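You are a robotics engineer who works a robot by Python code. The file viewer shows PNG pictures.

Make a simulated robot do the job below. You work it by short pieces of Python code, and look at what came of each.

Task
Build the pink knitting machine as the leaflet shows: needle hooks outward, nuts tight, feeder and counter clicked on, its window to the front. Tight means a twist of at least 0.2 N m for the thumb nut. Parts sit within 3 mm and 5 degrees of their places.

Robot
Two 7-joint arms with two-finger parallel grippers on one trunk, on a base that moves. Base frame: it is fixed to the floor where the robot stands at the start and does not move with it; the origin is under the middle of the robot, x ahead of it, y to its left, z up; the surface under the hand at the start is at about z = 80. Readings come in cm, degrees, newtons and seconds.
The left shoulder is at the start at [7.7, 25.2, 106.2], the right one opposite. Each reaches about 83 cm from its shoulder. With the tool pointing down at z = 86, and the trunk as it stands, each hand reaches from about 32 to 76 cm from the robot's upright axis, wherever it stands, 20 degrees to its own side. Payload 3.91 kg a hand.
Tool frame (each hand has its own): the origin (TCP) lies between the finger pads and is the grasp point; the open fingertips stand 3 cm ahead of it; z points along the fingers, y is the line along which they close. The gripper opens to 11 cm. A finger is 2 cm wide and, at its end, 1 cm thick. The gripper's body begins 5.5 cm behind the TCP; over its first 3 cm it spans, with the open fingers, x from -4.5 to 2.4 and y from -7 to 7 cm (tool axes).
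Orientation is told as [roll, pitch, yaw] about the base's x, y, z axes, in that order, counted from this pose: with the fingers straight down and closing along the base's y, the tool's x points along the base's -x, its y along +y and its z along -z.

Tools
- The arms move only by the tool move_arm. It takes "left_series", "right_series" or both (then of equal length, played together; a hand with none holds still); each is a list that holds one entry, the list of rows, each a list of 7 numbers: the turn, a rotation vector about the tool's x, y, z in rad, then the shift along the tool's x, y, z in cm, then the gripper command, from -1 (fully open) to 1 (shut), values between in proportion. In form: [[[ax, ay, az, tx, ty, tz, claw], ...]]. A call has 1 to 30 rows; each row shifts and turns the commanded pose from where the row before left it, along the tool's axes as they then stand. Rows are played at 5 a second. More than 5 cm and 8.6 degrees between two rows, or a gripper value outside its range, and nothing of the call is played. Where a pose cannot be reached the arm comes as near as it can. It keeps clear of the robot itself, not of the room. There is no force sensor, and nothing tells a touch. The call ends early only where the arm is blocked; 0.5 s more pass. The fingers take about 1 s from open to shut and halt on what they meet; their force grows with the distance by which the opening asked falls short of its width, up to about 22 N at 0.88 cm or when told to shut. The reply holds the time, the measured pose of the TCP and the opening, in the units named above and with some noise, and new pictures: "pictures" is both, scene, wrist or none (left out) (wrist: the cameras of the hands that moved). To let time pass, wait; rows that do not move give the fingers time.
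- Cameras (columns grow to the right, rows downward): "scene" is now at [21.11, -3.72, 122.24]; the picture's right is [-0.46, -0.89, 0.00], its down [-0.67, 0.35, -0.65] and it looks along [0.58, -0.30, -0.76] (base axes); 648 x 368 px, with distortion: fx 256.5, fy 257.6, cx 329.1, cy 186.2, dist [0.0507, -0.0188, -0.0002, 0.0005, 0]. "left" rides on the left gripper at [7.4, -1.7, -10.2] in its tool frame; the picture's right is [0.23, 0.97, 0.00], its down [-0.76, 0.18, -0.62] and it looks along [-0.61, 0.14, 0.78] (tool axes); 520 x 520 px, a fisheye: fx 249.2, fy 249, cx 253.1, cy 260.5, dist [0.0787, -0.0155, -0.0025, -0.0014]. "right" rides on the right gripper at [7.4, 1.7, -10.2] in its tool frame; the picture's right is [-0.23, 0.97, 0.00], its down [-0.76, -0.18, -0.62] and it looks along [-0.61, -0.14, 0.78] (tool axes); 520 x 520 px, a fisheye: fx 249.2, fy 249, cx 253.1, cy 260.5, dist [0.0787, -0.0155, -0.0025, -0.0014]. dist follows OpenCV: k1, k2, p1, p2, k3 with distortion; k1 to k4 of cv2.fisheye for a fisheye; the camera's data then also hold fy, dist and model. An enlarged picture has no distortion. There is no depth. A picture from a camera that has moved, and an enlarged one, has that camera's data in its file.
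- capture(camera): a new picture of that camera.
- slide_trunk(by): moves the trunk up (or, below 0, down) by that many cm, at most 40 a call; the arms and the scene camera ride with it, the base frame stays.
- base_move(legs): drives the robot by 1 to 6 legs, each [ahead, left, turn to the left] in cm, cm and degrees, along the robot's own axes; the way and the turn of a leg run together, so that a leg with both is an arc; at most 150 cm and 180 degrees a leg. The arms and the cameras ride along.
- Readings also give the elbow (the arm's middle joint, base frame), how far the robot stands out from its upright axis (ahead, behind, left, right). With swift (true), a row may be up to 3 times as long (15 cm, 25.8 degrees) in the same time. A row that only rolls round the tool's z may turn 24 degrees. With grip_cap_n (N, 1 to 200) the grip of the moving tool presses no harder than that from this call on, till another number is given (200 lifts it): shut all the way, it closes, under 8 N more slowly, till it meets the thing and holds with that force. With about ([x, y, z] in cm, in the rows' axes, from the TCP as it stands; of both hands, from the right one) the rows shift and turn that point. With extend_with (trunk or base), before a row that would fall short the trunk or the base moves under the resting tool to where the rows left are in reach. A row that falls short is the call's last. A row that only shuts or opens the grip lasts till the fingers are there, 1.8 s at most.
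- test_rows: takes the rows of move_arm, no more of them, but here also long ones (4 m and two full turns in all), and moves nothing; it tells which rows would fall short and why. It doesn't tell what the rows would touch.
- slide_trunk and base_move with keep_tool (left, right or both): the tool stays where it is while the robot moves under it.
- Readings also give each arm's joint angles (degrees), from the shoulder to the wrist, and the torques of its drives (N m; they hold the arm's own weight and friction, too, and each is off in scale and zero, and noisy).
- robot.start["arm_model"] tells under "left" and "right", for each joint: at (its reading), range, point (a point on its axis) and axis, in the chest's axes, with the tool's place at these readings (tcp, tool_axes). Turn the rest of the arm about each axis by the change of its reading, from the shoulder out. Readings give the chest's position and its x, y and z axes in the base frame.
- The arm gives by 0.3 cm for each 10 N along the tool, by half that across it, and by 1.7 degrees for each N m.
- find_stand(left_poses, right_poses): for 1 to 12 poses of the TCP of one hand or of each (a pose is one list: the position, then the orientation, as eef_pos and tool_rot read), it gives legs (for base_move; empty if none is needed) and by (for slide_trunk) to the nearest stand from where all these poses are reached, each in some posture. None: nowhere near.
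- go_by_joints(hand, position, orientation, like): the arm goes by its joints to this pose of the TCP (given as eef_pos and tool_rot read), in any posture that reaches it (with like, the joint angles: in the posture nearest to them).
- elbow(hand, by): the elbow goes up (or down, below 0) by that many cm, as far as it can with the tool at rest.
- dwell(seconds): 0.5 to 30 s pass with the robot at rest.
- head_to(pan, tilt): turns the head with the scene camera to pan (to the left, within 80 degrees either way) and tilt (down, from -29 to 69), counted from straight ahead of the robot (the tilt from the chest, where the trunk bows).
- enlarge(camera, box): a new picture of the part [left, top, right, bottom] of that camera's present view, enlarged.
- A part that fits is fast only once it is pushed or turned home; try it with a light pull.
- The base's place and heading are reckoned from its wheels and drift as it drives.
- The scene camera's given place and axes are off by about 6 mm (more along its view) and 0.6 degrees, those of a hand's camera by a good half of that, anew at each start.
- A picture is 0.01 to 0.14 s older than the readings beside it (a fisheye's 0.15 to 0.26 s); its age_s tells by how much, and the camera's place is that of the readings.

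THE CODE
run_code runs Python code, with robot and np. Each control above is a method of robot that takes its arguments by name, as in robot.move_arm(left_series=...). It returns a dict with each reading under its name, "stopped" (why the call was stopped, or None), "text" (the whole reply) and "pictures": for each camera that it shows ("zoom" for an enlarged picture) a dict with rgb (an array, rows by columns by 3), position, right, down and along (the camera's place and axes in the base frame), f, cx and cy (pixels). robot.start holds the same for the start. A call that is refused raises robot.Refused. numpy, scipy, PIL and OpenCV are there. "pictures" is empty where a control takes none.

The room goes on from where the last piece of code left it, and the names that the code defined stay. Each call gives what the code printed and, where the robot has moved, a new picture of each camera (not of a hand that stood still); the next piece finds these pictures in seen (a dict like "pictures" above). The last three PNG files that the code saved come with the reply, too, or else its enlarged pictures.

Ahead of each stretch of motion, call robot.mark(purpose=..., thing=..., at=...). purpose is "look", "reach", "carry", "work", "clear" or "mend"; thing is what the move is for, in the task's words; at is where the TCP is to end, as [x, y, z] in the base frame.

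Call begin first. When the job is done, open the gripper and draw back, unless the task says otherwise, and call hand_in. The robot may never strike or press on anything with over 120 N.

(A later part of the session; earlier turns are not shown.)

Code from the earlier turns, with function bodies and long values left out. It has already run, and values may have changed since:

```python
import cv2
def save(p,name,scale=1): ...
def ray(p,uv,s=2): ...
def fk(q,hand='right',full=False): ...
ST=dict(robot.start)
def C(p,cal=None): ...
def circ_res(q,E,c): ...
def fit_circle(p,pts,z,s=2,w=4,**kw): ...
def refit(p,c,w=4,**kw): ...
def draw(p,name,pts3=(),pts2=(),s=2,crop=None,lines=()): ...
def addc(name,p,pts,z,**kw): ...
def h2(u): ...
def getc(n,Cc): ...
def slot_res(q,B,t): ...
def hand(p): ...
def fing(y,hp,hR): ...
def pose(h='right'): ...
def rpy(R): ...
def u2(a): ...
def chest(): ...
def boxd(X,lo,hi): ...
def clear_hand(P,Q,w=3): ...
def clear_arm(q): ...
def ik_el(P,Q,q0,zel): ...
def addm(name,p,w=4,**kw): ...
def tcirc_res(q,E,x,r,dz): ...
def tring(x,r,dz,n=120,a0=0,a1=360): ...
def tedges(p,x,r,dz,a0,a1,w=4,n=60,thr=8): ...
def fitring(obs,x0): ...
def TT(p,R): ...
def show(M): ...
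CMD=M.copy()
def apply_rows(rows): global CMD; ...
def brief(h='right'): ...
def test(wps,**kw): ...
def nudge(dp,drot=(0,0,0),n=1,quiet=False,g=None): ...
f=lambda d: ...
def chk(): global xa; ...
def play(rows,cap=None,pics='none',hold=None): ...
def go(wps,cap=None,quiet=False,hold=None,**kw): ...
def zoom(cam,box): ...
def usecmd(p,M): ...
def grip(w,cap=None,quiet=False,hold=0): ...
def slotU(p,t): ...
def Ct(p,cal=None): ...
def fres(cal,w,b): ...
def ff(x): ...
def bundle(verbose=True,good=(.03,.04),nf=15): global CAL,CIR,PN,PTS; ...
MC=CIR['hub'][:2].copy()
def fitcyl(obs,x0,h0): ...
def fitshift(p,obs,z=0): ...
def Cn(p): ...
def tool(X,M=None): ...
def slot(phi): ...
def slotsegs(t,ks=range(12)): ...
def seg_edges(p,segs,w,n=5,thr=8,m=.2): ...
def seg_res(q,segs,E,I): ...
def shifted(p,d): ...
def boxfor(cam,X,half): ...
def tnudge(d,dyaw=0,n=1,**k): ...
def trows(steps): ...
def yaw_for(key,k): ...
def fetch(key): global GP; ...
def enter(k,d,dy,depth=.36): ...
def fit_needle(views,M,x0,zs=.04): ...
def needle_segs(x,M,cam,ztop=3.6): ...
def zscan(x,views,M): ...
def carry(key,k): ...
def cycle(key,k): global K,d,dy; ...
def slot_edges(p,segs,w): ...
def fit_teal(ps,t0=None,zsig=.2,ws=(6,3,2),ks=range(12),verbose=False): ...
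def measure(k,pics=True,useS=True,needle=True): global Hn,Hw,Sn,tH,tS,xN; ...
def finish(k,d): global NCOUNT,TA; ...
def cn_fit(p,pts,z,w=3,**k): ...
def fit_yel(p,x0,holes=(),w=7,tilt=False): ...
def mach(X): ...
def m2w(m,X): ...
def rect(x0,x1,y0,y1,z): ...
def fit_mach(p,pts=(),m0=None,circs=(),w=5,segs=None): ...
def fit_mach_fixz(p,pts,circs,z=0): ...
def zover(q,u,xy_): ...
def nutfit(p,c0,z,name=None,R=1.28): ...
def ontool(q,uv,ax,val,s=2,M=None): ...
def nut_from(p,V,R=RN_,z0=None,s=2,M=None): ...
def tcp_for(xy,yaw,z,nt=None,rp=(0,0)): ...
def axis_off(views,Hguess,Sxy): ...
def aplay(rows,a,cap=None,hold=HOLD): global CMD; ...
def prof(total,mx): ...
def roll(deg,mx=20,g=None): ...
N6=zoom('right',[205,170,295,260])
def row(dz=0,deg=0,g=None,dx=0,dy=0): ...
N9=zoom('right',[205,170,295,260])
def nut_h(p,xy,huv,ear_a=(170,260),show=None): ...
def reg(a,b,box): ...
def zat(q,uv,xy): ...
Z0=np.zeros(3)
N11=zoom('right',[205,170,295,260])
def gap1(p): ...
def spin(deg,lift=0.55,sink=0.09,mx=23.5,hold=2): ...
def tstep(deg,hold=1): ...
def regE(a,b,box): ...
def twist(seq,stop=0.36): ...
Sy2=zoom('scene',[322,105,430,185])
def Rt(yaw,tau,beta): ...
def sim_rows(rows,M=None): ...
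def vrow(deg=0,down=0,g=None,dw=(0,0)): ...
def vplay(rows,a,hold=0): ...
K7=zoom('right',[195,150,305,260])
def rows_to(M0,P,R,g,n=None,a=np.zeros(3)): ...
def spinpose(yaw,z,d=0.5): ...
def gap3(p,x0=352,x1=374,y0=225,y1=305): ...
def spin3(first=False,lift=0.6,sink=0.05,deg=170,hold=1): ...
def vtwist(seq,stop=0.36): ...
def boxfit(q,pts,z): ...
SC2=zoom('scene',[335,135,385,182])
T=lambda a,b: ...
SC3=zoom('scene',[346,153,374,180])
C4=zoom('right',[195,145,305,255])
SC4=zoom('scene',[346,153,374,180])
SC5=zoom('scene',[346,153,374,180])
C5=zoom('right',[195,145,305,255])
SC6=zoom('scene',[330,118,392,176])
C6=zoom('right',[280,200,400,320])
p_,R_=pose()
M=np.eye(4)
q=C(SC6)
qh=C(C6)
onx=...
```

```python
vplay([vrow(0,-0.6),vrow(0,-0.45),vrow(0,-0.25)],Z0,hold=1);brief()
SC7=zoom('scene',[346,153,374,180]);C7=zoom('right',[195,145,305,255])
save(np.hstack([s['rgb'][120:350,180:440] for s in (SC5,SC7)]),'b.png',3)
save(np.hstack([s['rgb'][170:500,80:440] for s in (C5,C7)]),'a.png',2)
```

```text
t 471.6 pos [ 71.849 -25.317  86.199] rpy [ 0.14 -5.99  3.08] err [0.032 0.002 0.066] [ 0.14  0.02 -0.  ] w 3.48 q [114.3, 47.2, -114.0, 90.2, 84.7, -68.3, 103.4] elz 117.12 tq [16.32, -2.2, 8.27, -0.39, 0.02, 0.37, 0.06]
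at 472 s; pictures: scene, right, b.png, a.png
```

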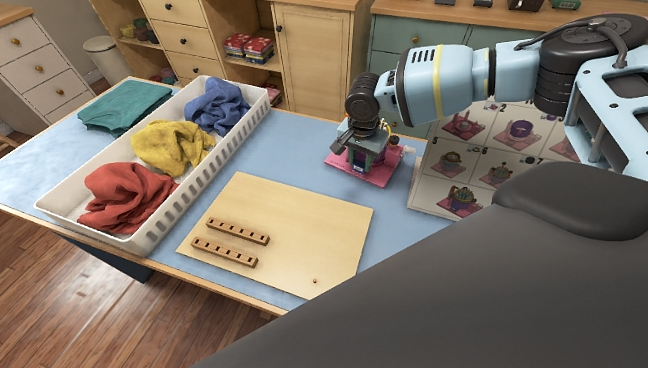

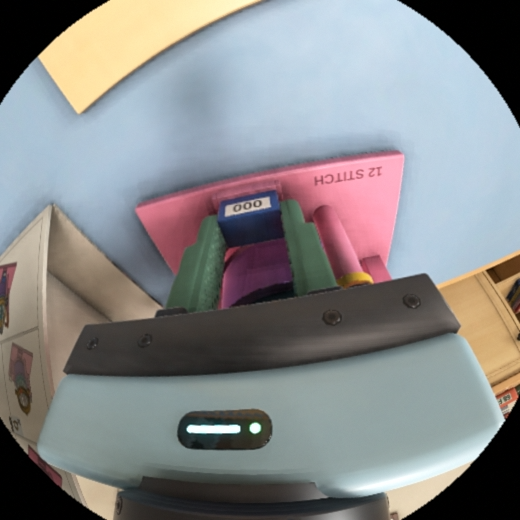

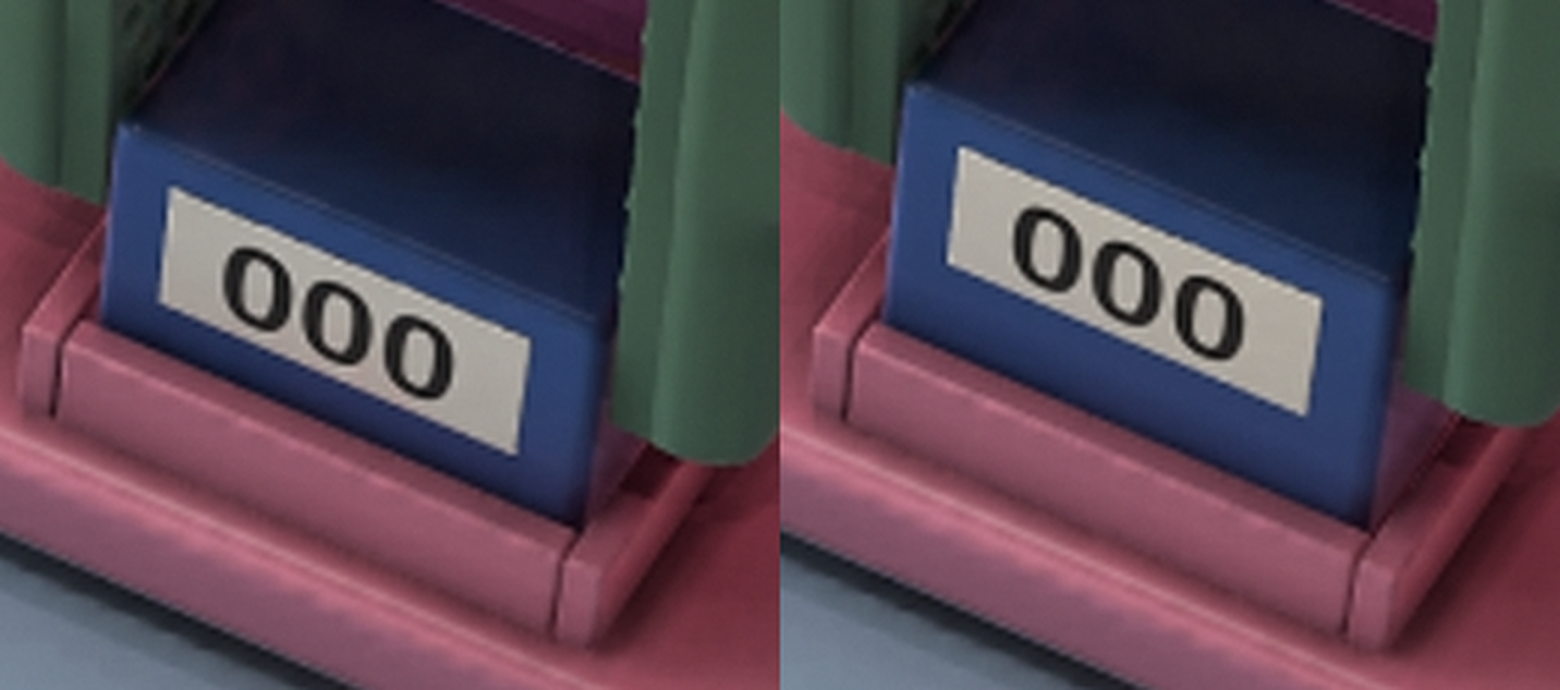

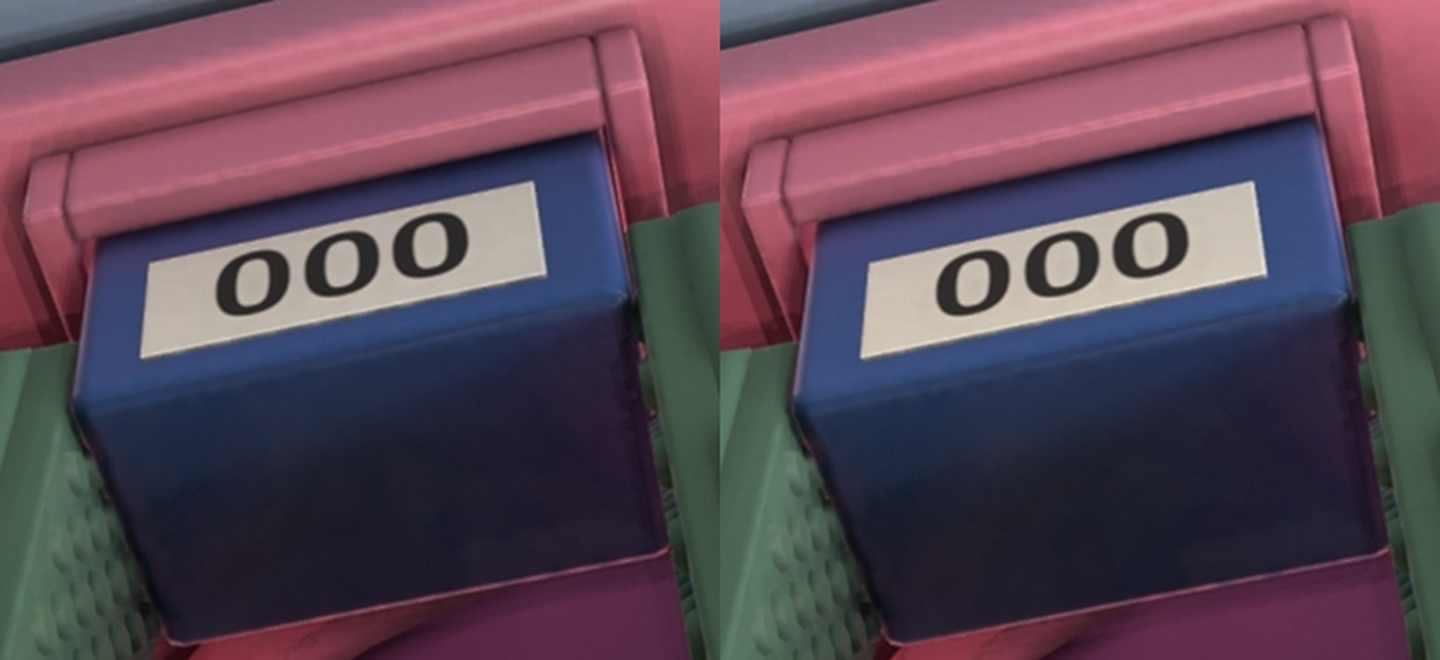

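```python
def force(q,dt,at=3.5):
    cp,cR=chest();P,Q,pts,axs=fk(np.array(q),'right',True);X=P+Q[:,2]*at
    J=np.array([np.cross(a,(X-p)/100)@cR.T for p,a in zip(pts,axs)]);w=1/np.array([.4,.6,.2,.25,.06,.06,.03])
    F=np.linalg.lstsq(J*w[:,None],np.array(dt)*w,rcond=None)[0];return F.round(1),(J@F-dt).round(2)
free=np.array([15.66,-0.3,7.53,-0.4,-0.05,-0.03,0.01]);q=ST['right_joint angles']
for t in ([15.44,-2.16,7.91,-0.3,0.05,0.35,0.02],[8.4,-4.77,4.41,0.23,0.14,1.37,0.05],[16.32,-2.2,8.27,-0.39,0.02,0.37,0.06]):print(force(q,np.array(t)-free))
qf=[114.6,29.1,-111.0,44.3,106.1,-77.4,-18.8];ff=np.array([19.9,0,5.27,-1.25,-0.01,-0.04,0.04])
for t in ([15.38,-0.39,3.62,-0.7,-0.09,0.59,0.06],[23.22,0.33,6.65,-1.69,-0.08,0.05,0.03]):print('feeder',force(qf,np.array(t)-ff))
```

```text
(array([-0.9,  1.6, -0.9]), array([ 0.12,  1.07, -0.04,  0.18, -0.  ,  0.02, -0.01]))
(array([ -1.1,   6. , -17.5]), array([ 0.36,  2.32, -0.1 , -0.07,  0.05,  0.05, -0.04]))
(array([-0.8,  1.7,  0.4]), array([-0.08,  1.08,  0.04,  0.22, -0.01,  0.01, -0.05]))
feeder (array([ 1.1,  2.6, -9.2]), array([-0.25,  0.01,  0.17, -0.02, -0.02, -0.01, -0.02]))
feeder (array([0.3, 0.3, 5.6]), array([ 0.19, -0.31, -0.18, -0.15,  0.02,  0.  ,  0.01]))
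at 472 s; pictures: none, as the robot has not moved
```

```python
vplay([vrow(0,0.35,dw=(0.04,-0.09)),vrow(0,0.45,dw=(0,-0.1)),vrow(0,0.45,dw=(0,-0.1)),vrow(0,0.45,dw=(0,-0.1))],Z0,hold=1);brief()
print(force(ST['right_joint angles'],np.array(ST['right_joint torques'])-free))
SC8=zoom('scene',[346,153,374,180]);C8=zoom('right',[195,145,305,255])
save(np.hstack([s['rgb'][120:350,180:440] for s in (SC5,SC8)]),'b.png',3)
save(np.hstack([s['rgb'][170:500,80:440] for s in (C5,C8)]),'a.png',2)
```

```text
t 472.8 pos [ 71.847 -25.461  85.653] rpy [ 0.72 -6.12  3.08] err [-0.01   0.248  1.219] [ 0.73 -0.08  0.06] w 3.48 q [113.3, 47.4, -113.8, 90.0, 83.8, -67.4, 103.5] elz 116.93 tq [4.57, -1.09, 0.84, -0.09, 0.14, 0.45, 0.04] 
(array([  0.9,   2.2, -24.1]), array([ 0.15,  0.51, -0.04, -0.21,  0.03,  0.01, -0.03]))
at 473 s; pictures: scene, right, b.png, a.png
```

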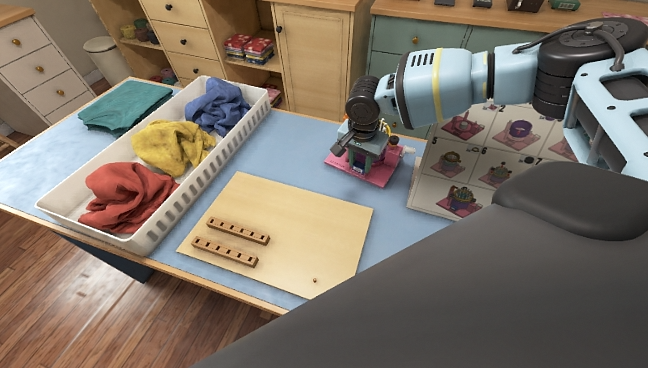

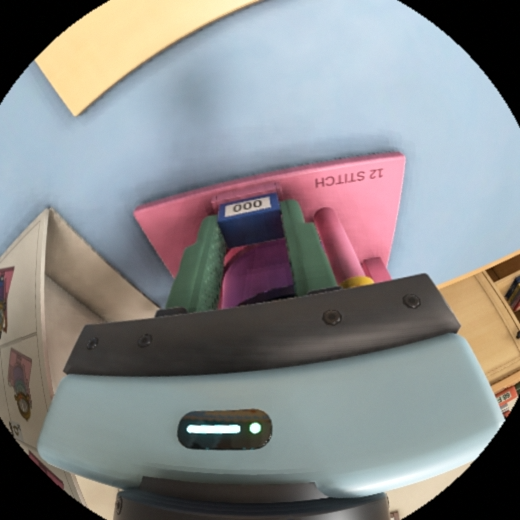

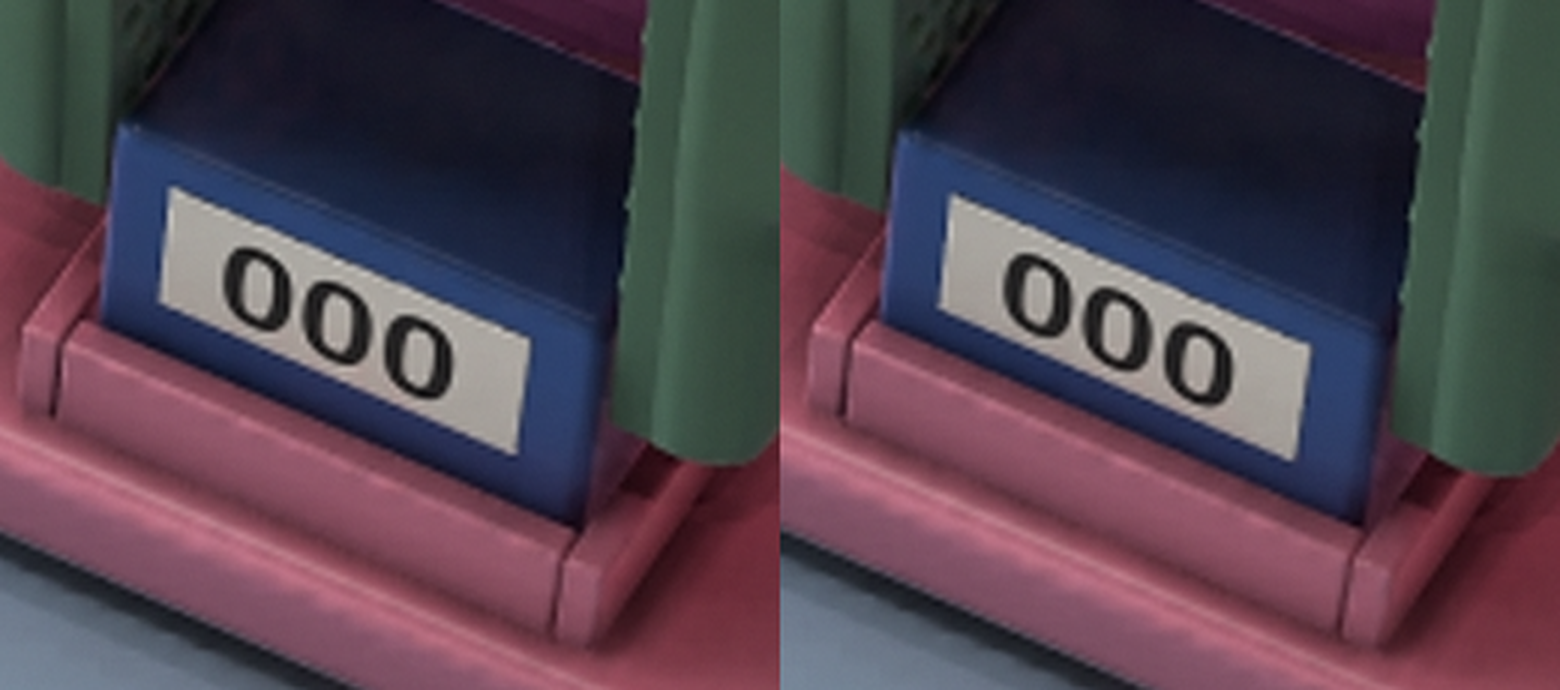

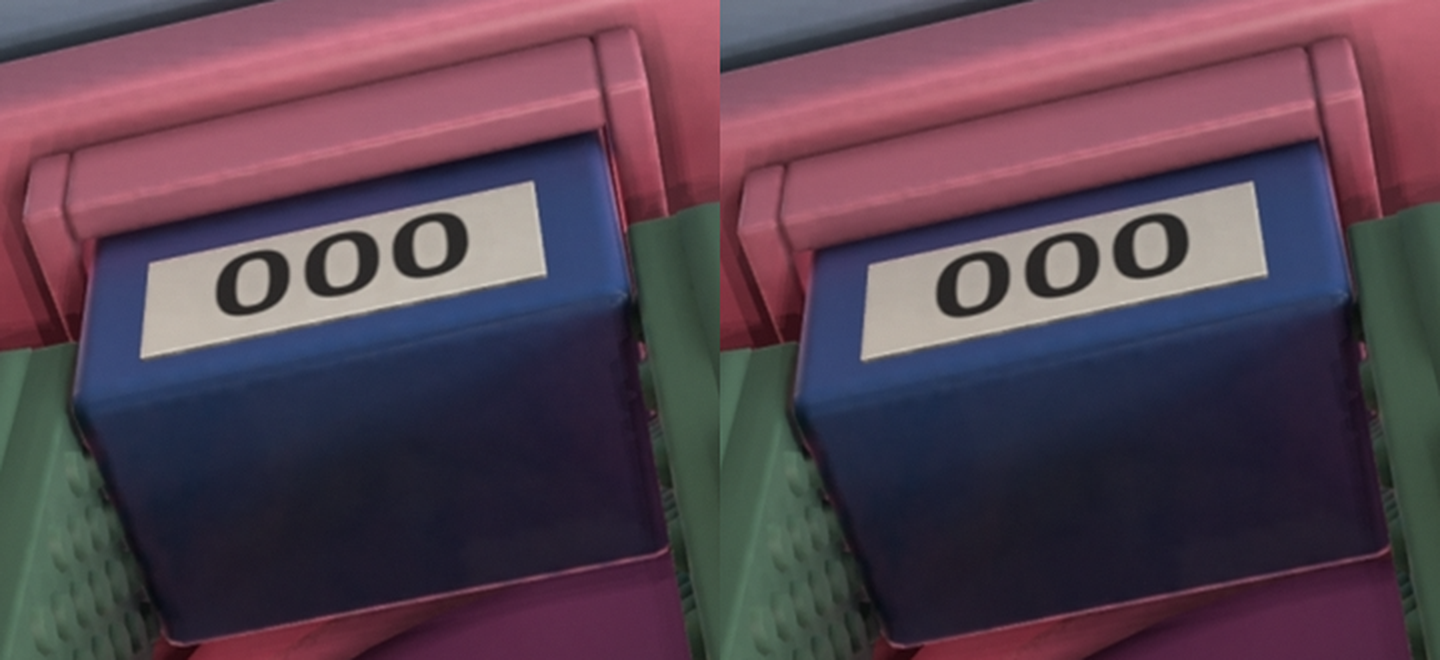

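```python
vplay([vrow(0,-0.65,dw=(0,0.15)),vrow(0,-0.6,dw=(0,0.15)),vrow(0,-0.3)],Z0,hold=1);brief()
print(force(ST['right_joint angles'],np.array(ST['right_joint torques'])-free))
SC9=zoom('scene',[346,153,374,180]);C9=zoom('right',[195,145,305,255])
save(np.hstack([s['rgb'][120:350,180:440] for s in (SC8,SC9)]),'b.png',3)
save(np.hstack([s['rgb'][170:500,80:440] for s in (C8,C9)]),'a.png',2)
```

```text
t 473.9 pos [ 72.005 -25.33   86.133] rpy [ 0.17 -5.96  3.15] err [0.148 0.078 0.15 ] [0.17 0.05 0.07] w 3.52 q [113.7, 47.4, -113.3, 90.1, 84.3, -68.5, 103.2] elz 116.81 tq [16.27, 0.11, 7.74, -0.17, -0.15, 0.17, 0.06] 
(array([0.1, 0.9, 0.1]), array([-0.28, -0.63,  0.11, -0.33,  0.02, -0.01, -0.05]))
at 474 s; pictures: scene, right, b.png, a.png
```

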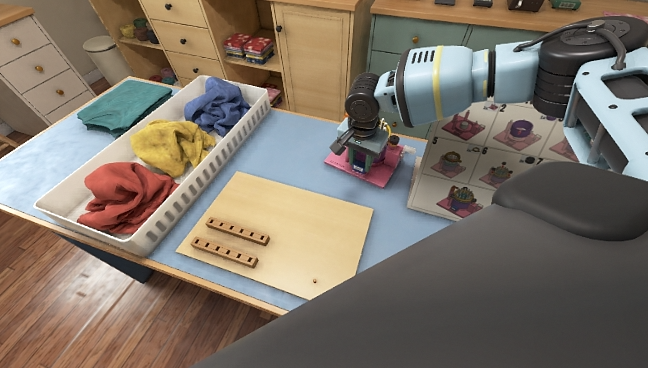

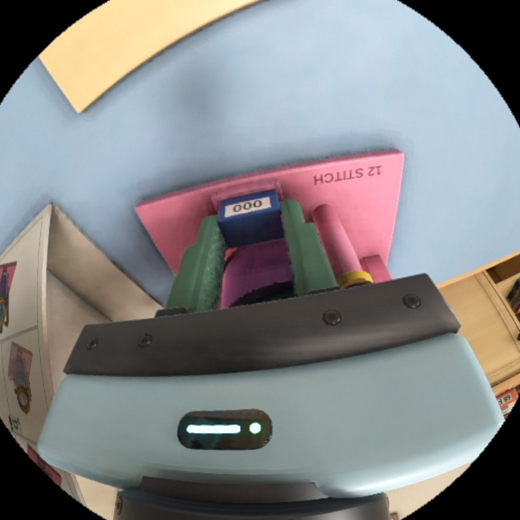

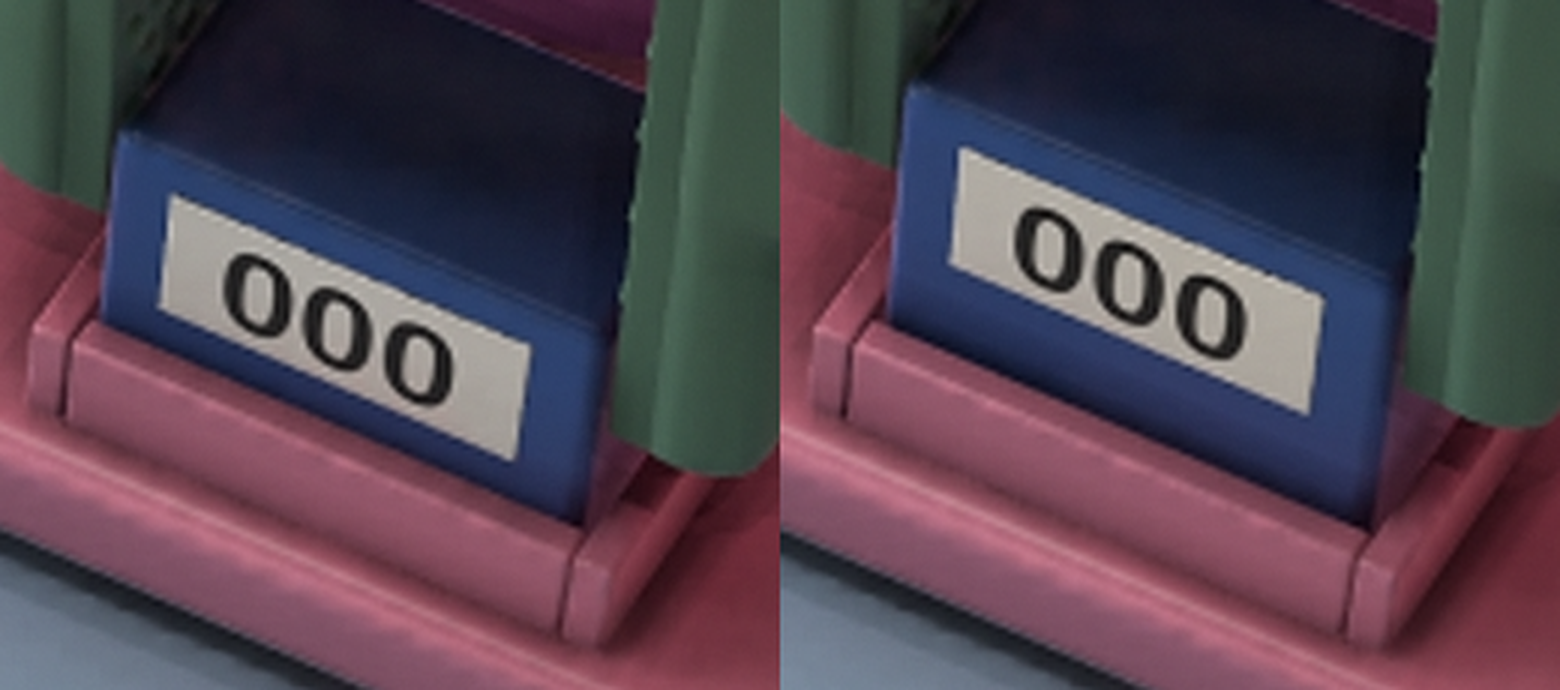

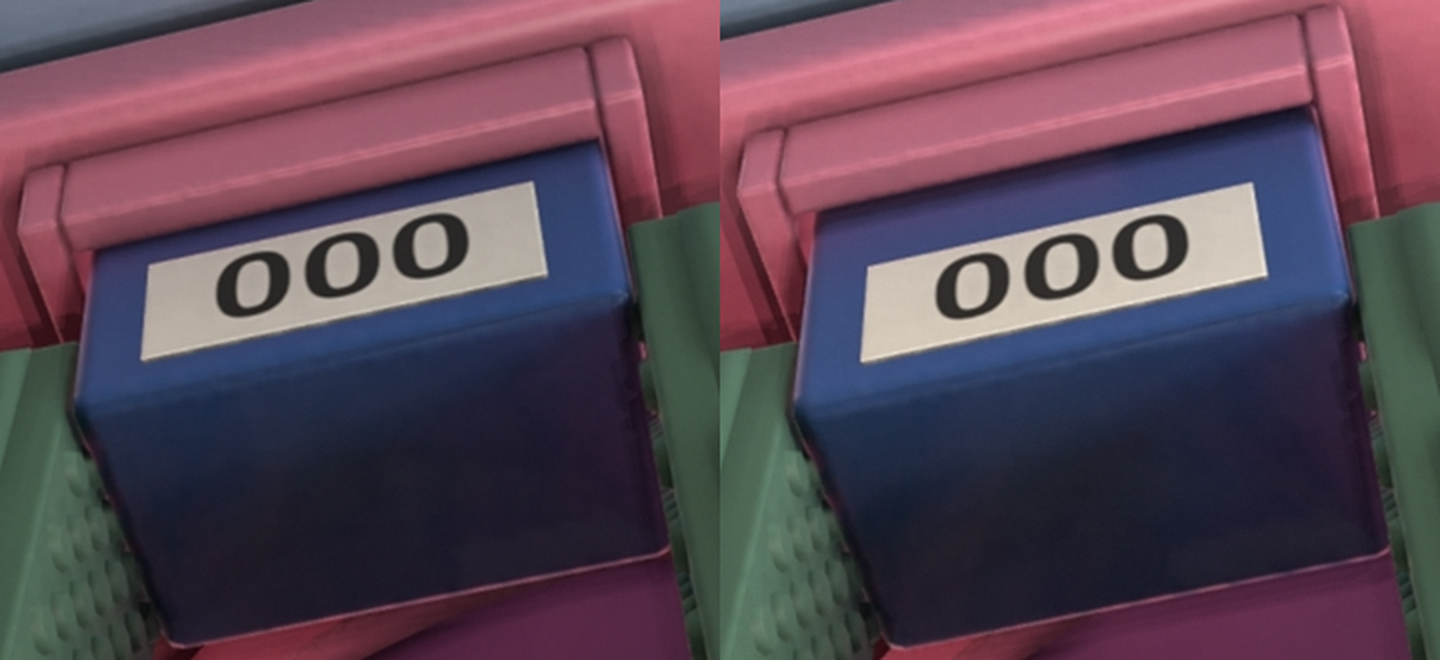

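```python
robot.mark(purpose='mend',thing='counter',at=[float(CMD[0,3]),float(CMD[1,3]),84.5])
REF=C8
def st(tag):
    z_=zoom('right',[195,145,305,255]);s=reg(REF,z_,(60,120,440,205))
    F=force(ST['right_joint angles'],np.array(ST['right_joint torques'])-free)[0]
    print(tag,'cmd z',CMD[2,3].round(2),'read z',pose()[0][2].round(2),'F',F,'rim shift px',s.round(2));return z_
for i,(d,y) in enumerate([(0.45,-0.03),(0.3,-0.07),(0.3,-0.07),(0.3,-0.07),(0.3,-0.07)]):
    vplay([vrow(0,d,dw=(0,y))],Z0,hold=1);st('down')
```

```text
down cmd z 85.53 read z 85.87 F [ 0.4  0.9 -2. ] rim shift px [ -2.74 -13.15]
down cmd z 85.23 read z 85.81 F [ 0.4  0.1 -7. ] rim shift px [-1.26 -4.96]
down cmd z 84.93 read z 85.78 F [ -0.5   0.5 -12.7] rim shift px [-1.32 -4.72]
down cmd z 84.63 read z 85.83 F [ -0.8  -0.  -18.3] rim shift px [-1.27 -4.17]
down cmd z 84.33 read z 85.79 F [ -0.6   1.2 -23.6] rim shift px [-1.09 -3.2 ]
at 476 s; pictures: scene, right, 977_zoom.png, 980_zoom.png, 983_zoom.png
```

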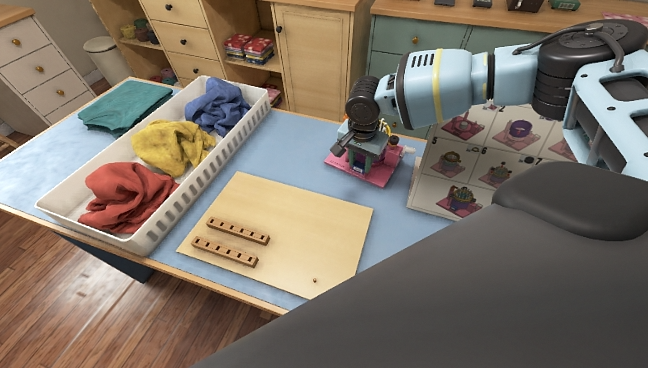

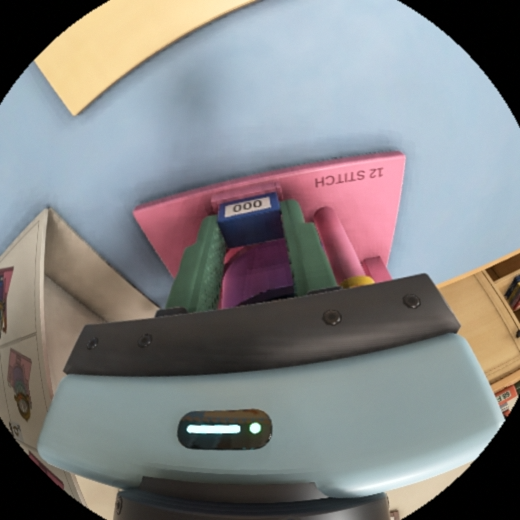

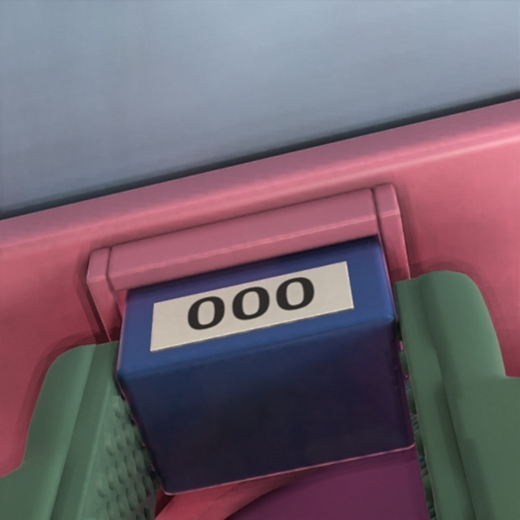

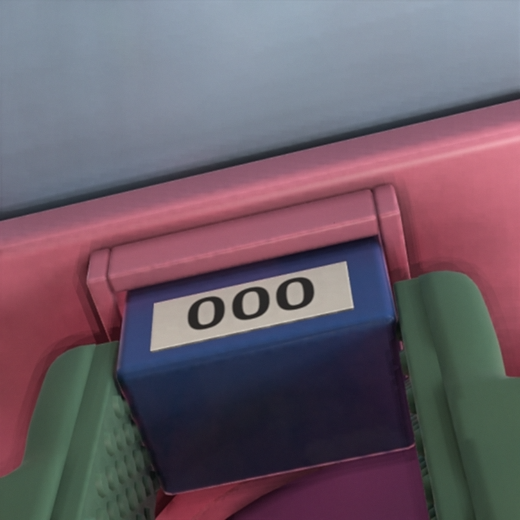

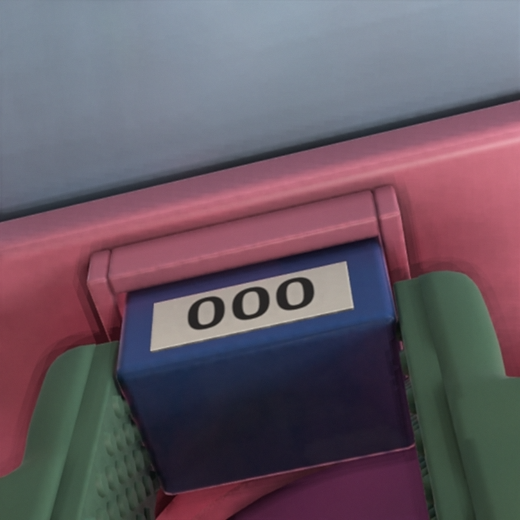

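```python
vplay([vrow(0,-0.6,dw=(0,0.14)),vrow(0,-0.55,dw=(0,0.12))],Z0,hold=1);st('up')
for i in range(4):
    vplay([vrow(0,-0.09)],Z0,hold=1);z_=st('up')
    F=force(ST['right_joint angles'],np.array(ST['right_joint torques'])-free)[0]
    if F[2]>2.5 or reg(REF,z_,(60,120,440,205))[1]<-9:break
save(z_,'a.png')
```

```text
up cmd z 85.48 read z 85.8 F [ 0.7 -0.3 -3. ] rim shift px [-0.24 -2.21]
up cmd z 85.57 read z 85.82 F [-0.4 -0.6 -2.3] rim shift px [ 4.11 -3.4 ]
up cmd z 85.66 read z 85.84 F [-0.  -0.5 -0.1] rim shift px [ 5.61 -1.65]
up cmd z 85.75 read z 85.84 F [ 0.  -0.1 -0.1] rim shift px [ 4.95 -3.98]
up cmd z 85.84 read z 86.04 F [-0.1 -0.3  0.3] rim shift px [ 4.36 -6.61]
at 479 s; pictures: scene, a.png
```

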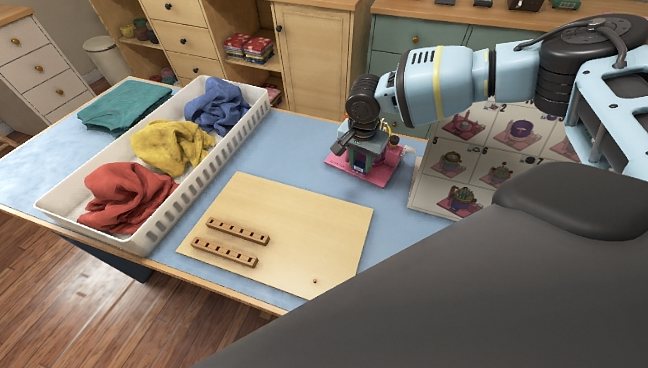

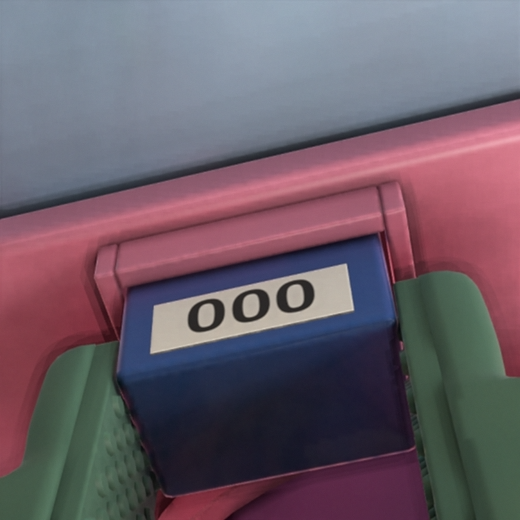

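```python
vplay([vrow(0,0.5,dw=(0,-0.06)),vrow(0,0.5,dw=(0,-0.12)),vrow(0,0.5,dw=(0,-0.12)),vrow(0,0.5,dw=(0,-0.12))],Z0,hold=1);C10=st('down');brief()
SC10=zoom('scene',[346,153,374,180])
save(SC10,'b.png',2);save(C10,'a.png',2)
```

```text
down cmd z 83.84 read z 85.27 F [  0.8  -0.5 -22.9] rim shift px [7.05 8.73]
t 480.2 pos [ 71.923 -25.533  85.268] rpy [ 0.74 -6.23  3.04] err [0.066 0.345 1.425] [ 0.75 -0.19  0.02] w 3.54 q [113.2, 47.4, -114.3, 90.1, 83.5, -66.7, 103.8] elz 116.45 tq [4.42, 1.02, 0.26, 0.1, 0.34, -0.11, -0.02]
at 480 s; pictures: scene, right, b.png, a.png
```

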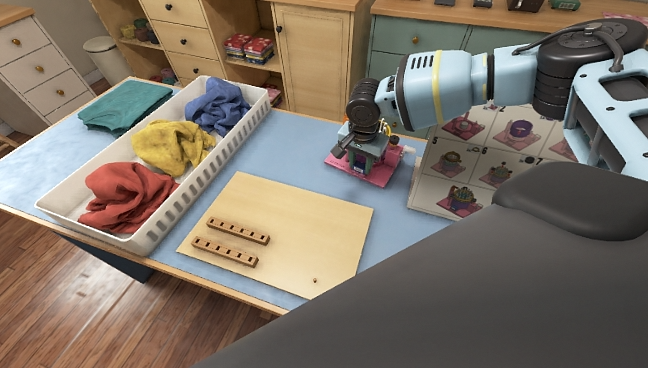

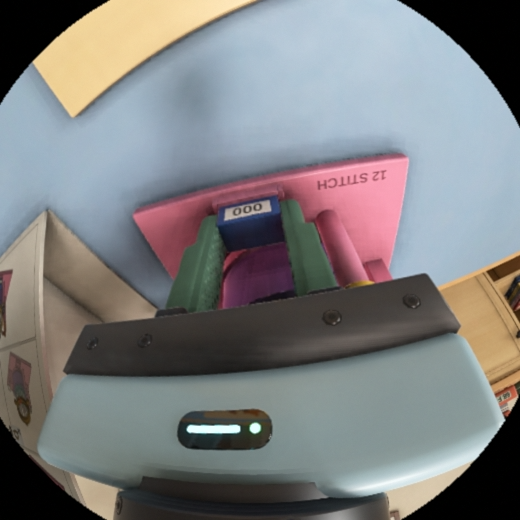

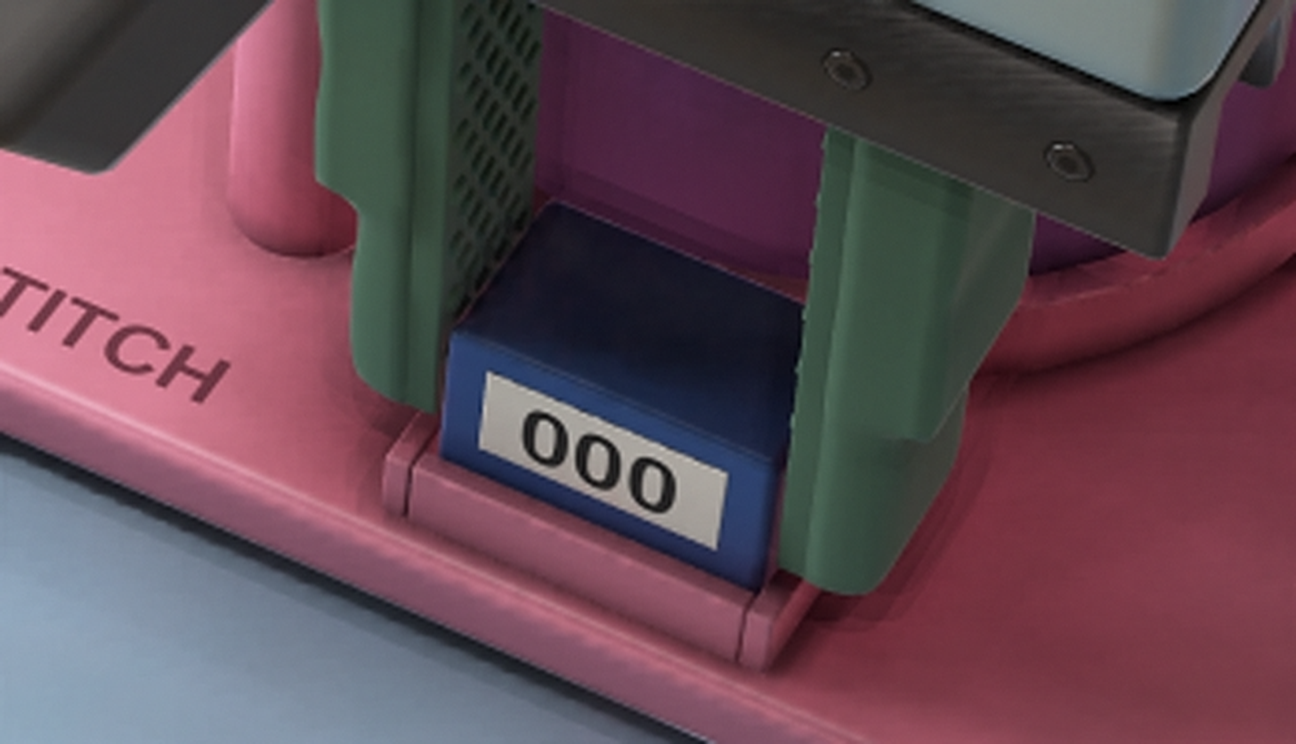

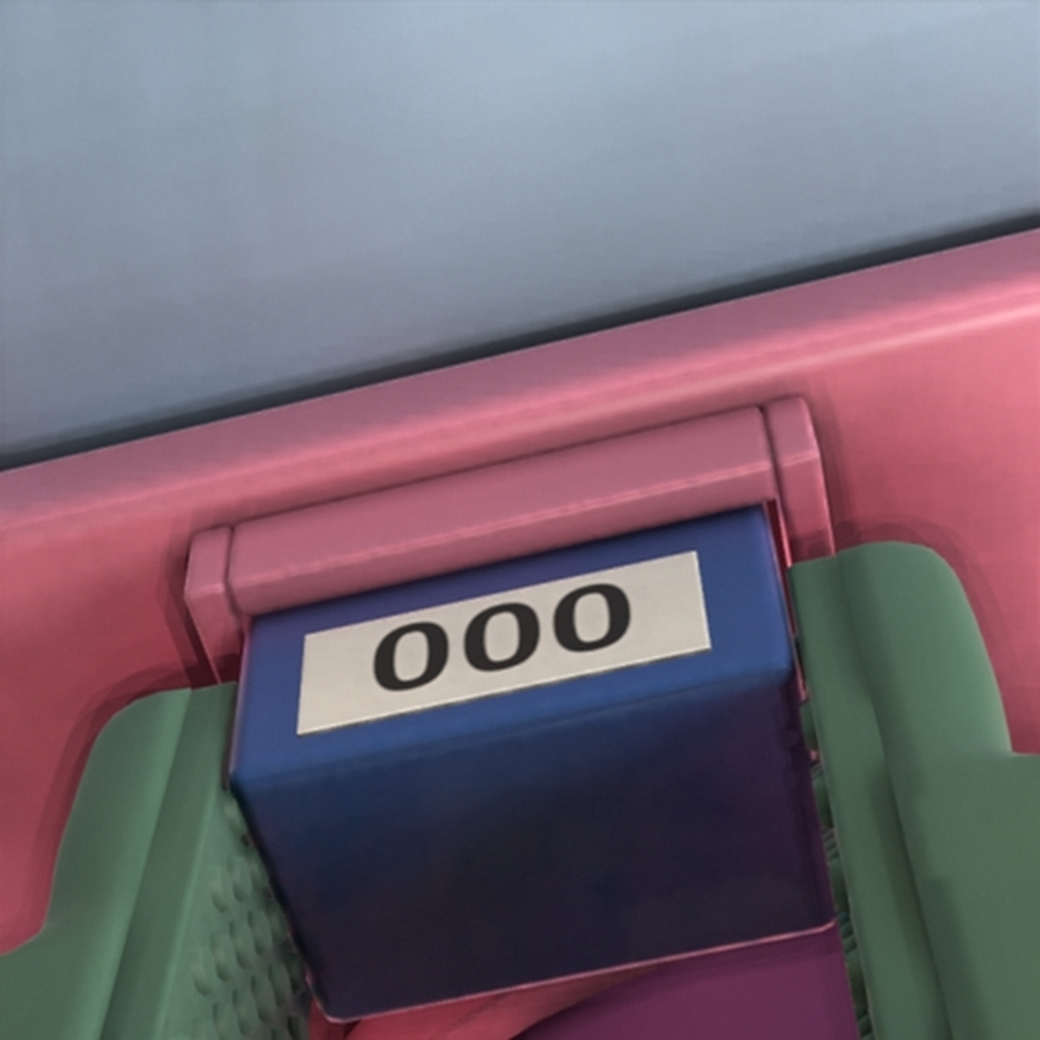

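```python
save(SC2['rgb'][225:345,235:415],'a.png',7)
save(Sy2['rgb'][265:345,190:300],'b.png',11)
save(np.hstack([cv2.resize(K7['rgb'][:1,:1],(1,520)),N6['rgb'][:,:200],N9['rgb'][:,:220],N11['rgb'][:,:200]]),'c.png',2)
```

```text
at 480 s; pictures: a.png, b.png, c.png
```

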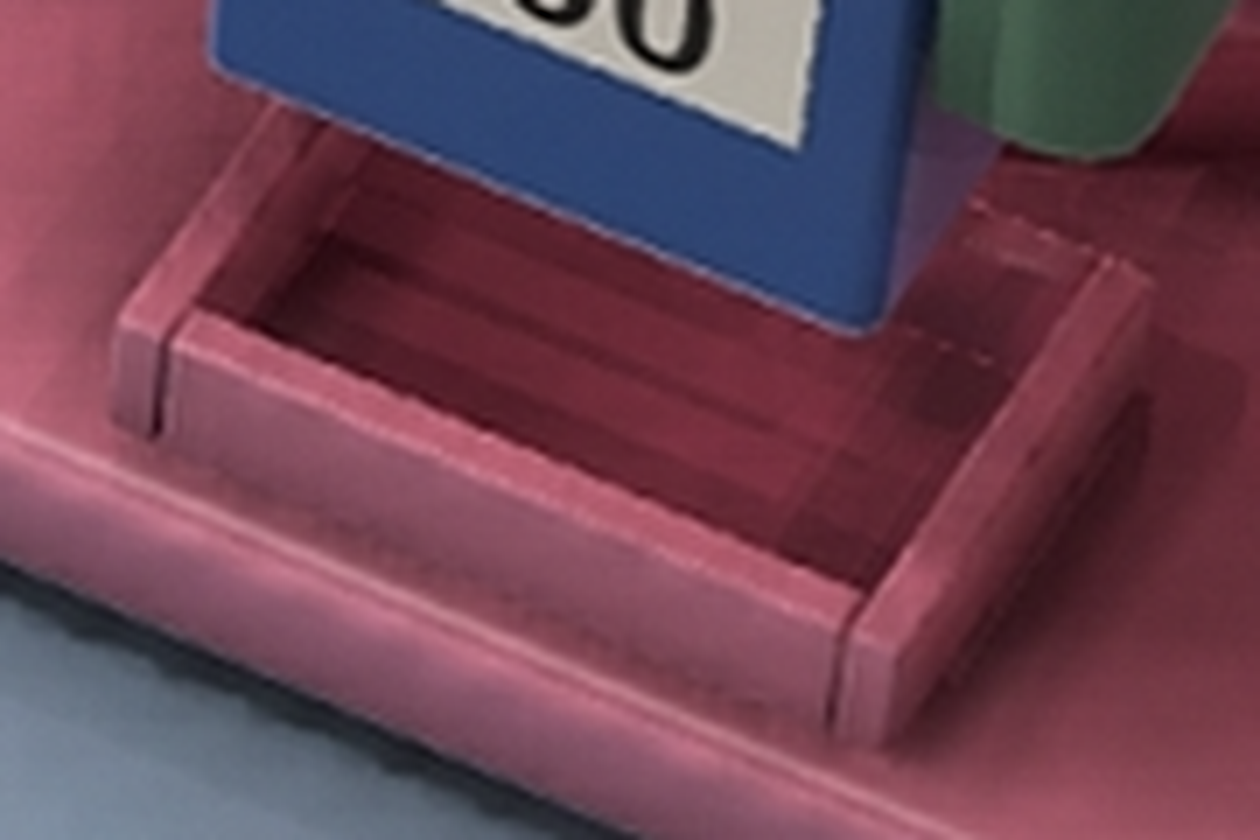

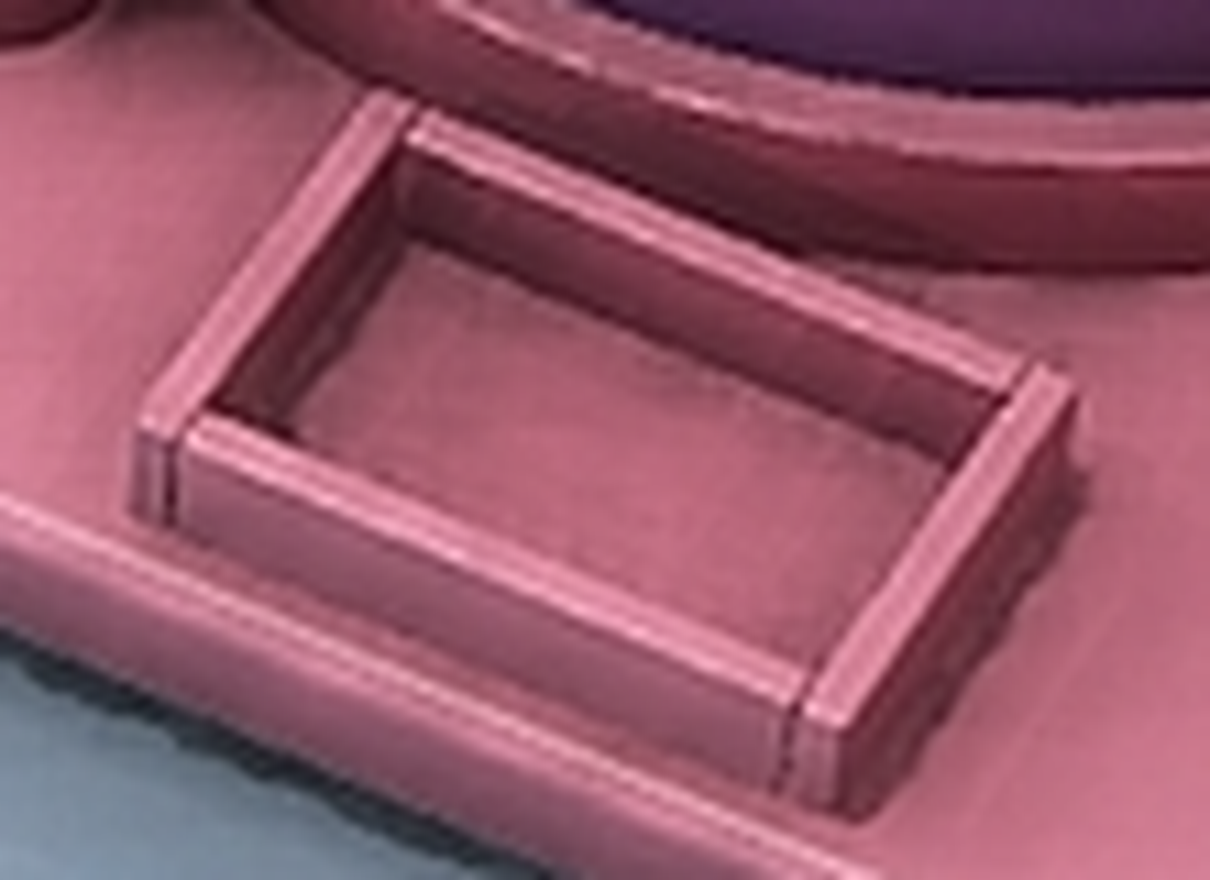

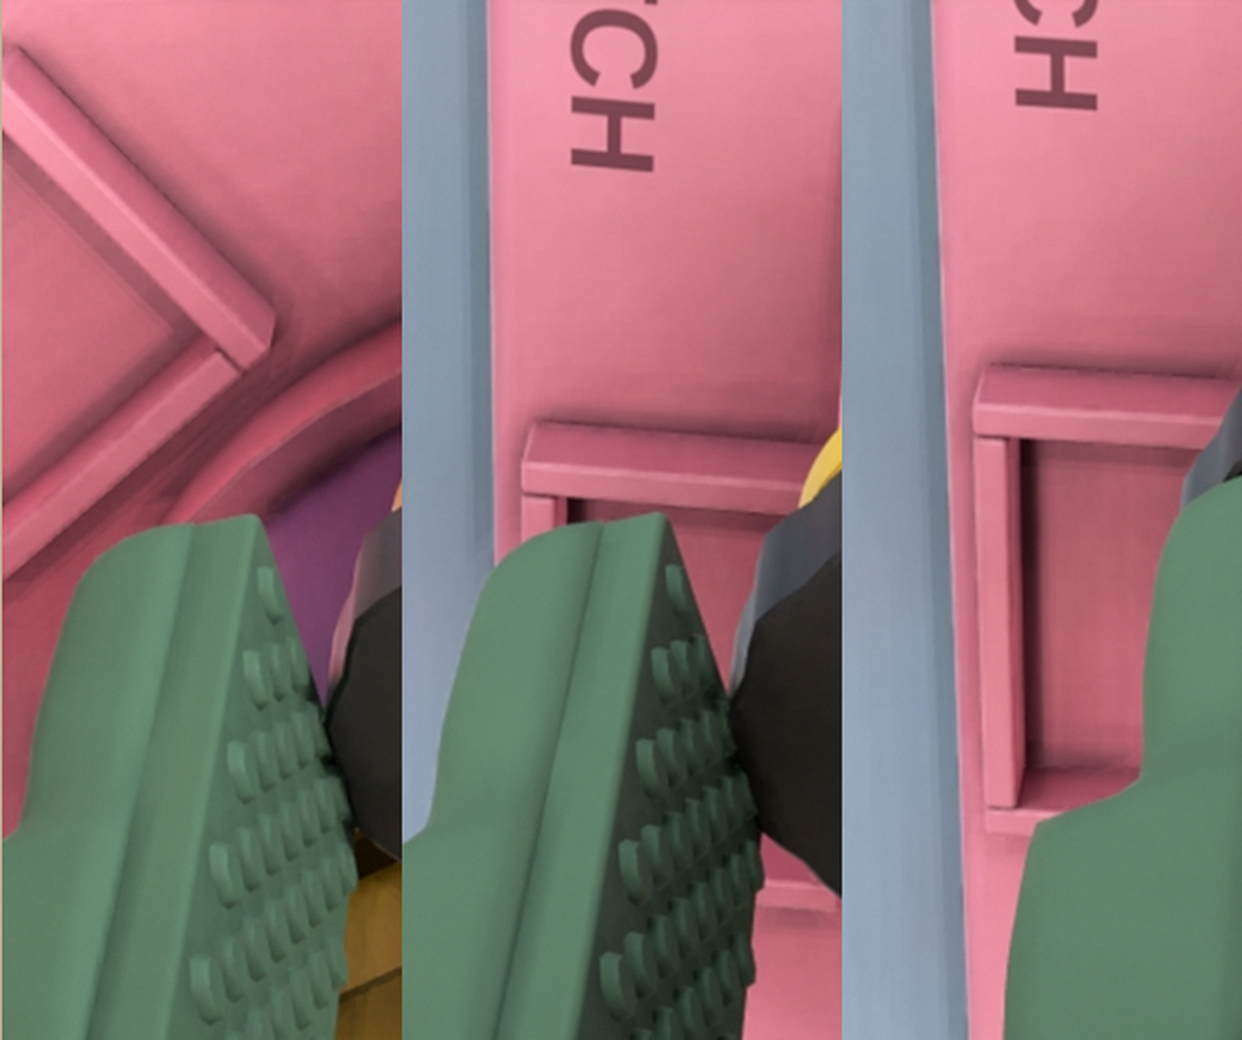

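```python
a=zoom('scene',[346,153,374,180]); save(a,'a.png') if False else None
from PIL import Image
def sv(p,n): Image.fromarray(p['rgb']).save(n)
sv(a,'/tmp/a.png')
b=zoom('right',[195,145,305,255]); sv(b,'/tmp/b.png')
c=zoom('scene',[300,90,450,200]); sv(c,'/tmp/c.png')
print(ST['text'])
```

```text
time: 480.2
left_eef_pos: [4.52, -17.08, 124.59]
left_tool_rot: [-0.3, 0.0, 81.2]
left_grip_width: 11.01
left_joint angles: [155.3, 66.1, -84.6, 123.0, -48.2, 115.0, -92.9]
left_joint torques: [9.53, -6.25, 5.07, -4.91, 0.12, 0.15, 0.05]
left_elbow: [-22.22, -16.61, 128.7]
right_eef_pos: [71.81, -25.42, 85.21]
right_tool_rot: [0.8, -6.3, 3.2]
right_grip_width: 3.54
right_joint angles: [113.2, 47.4, -114.3, 90.1, 83.5, -66.7, 103.8]
right_joint torques: [4.42, 1.02, 0.26, 0.1, 0.34, -0.11, -0.02]
right_elbow: [73.93, -53.61, 116.45]
right joints allow a turn about the tool's z of: [70.0, -270.0]
trunk travel left (down, up): [-43.5, 7.9]
robot x, y, heading: [17.77, -57.53, 61.8]
stands out: [59.4, 28.0, 61.4, 55.5]
chest position: [18.91, -54.35, 118.37]
chest axes: [[0.4383, 0.8119, -0.3856], [-0.8801, 0.4747, -0.0009], [0.1823, 0.3398, 0.9227]]
head pan, tilt: [-28.0, 52.0]
at 480 s; pictures: a.png, b.png, c.png
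```

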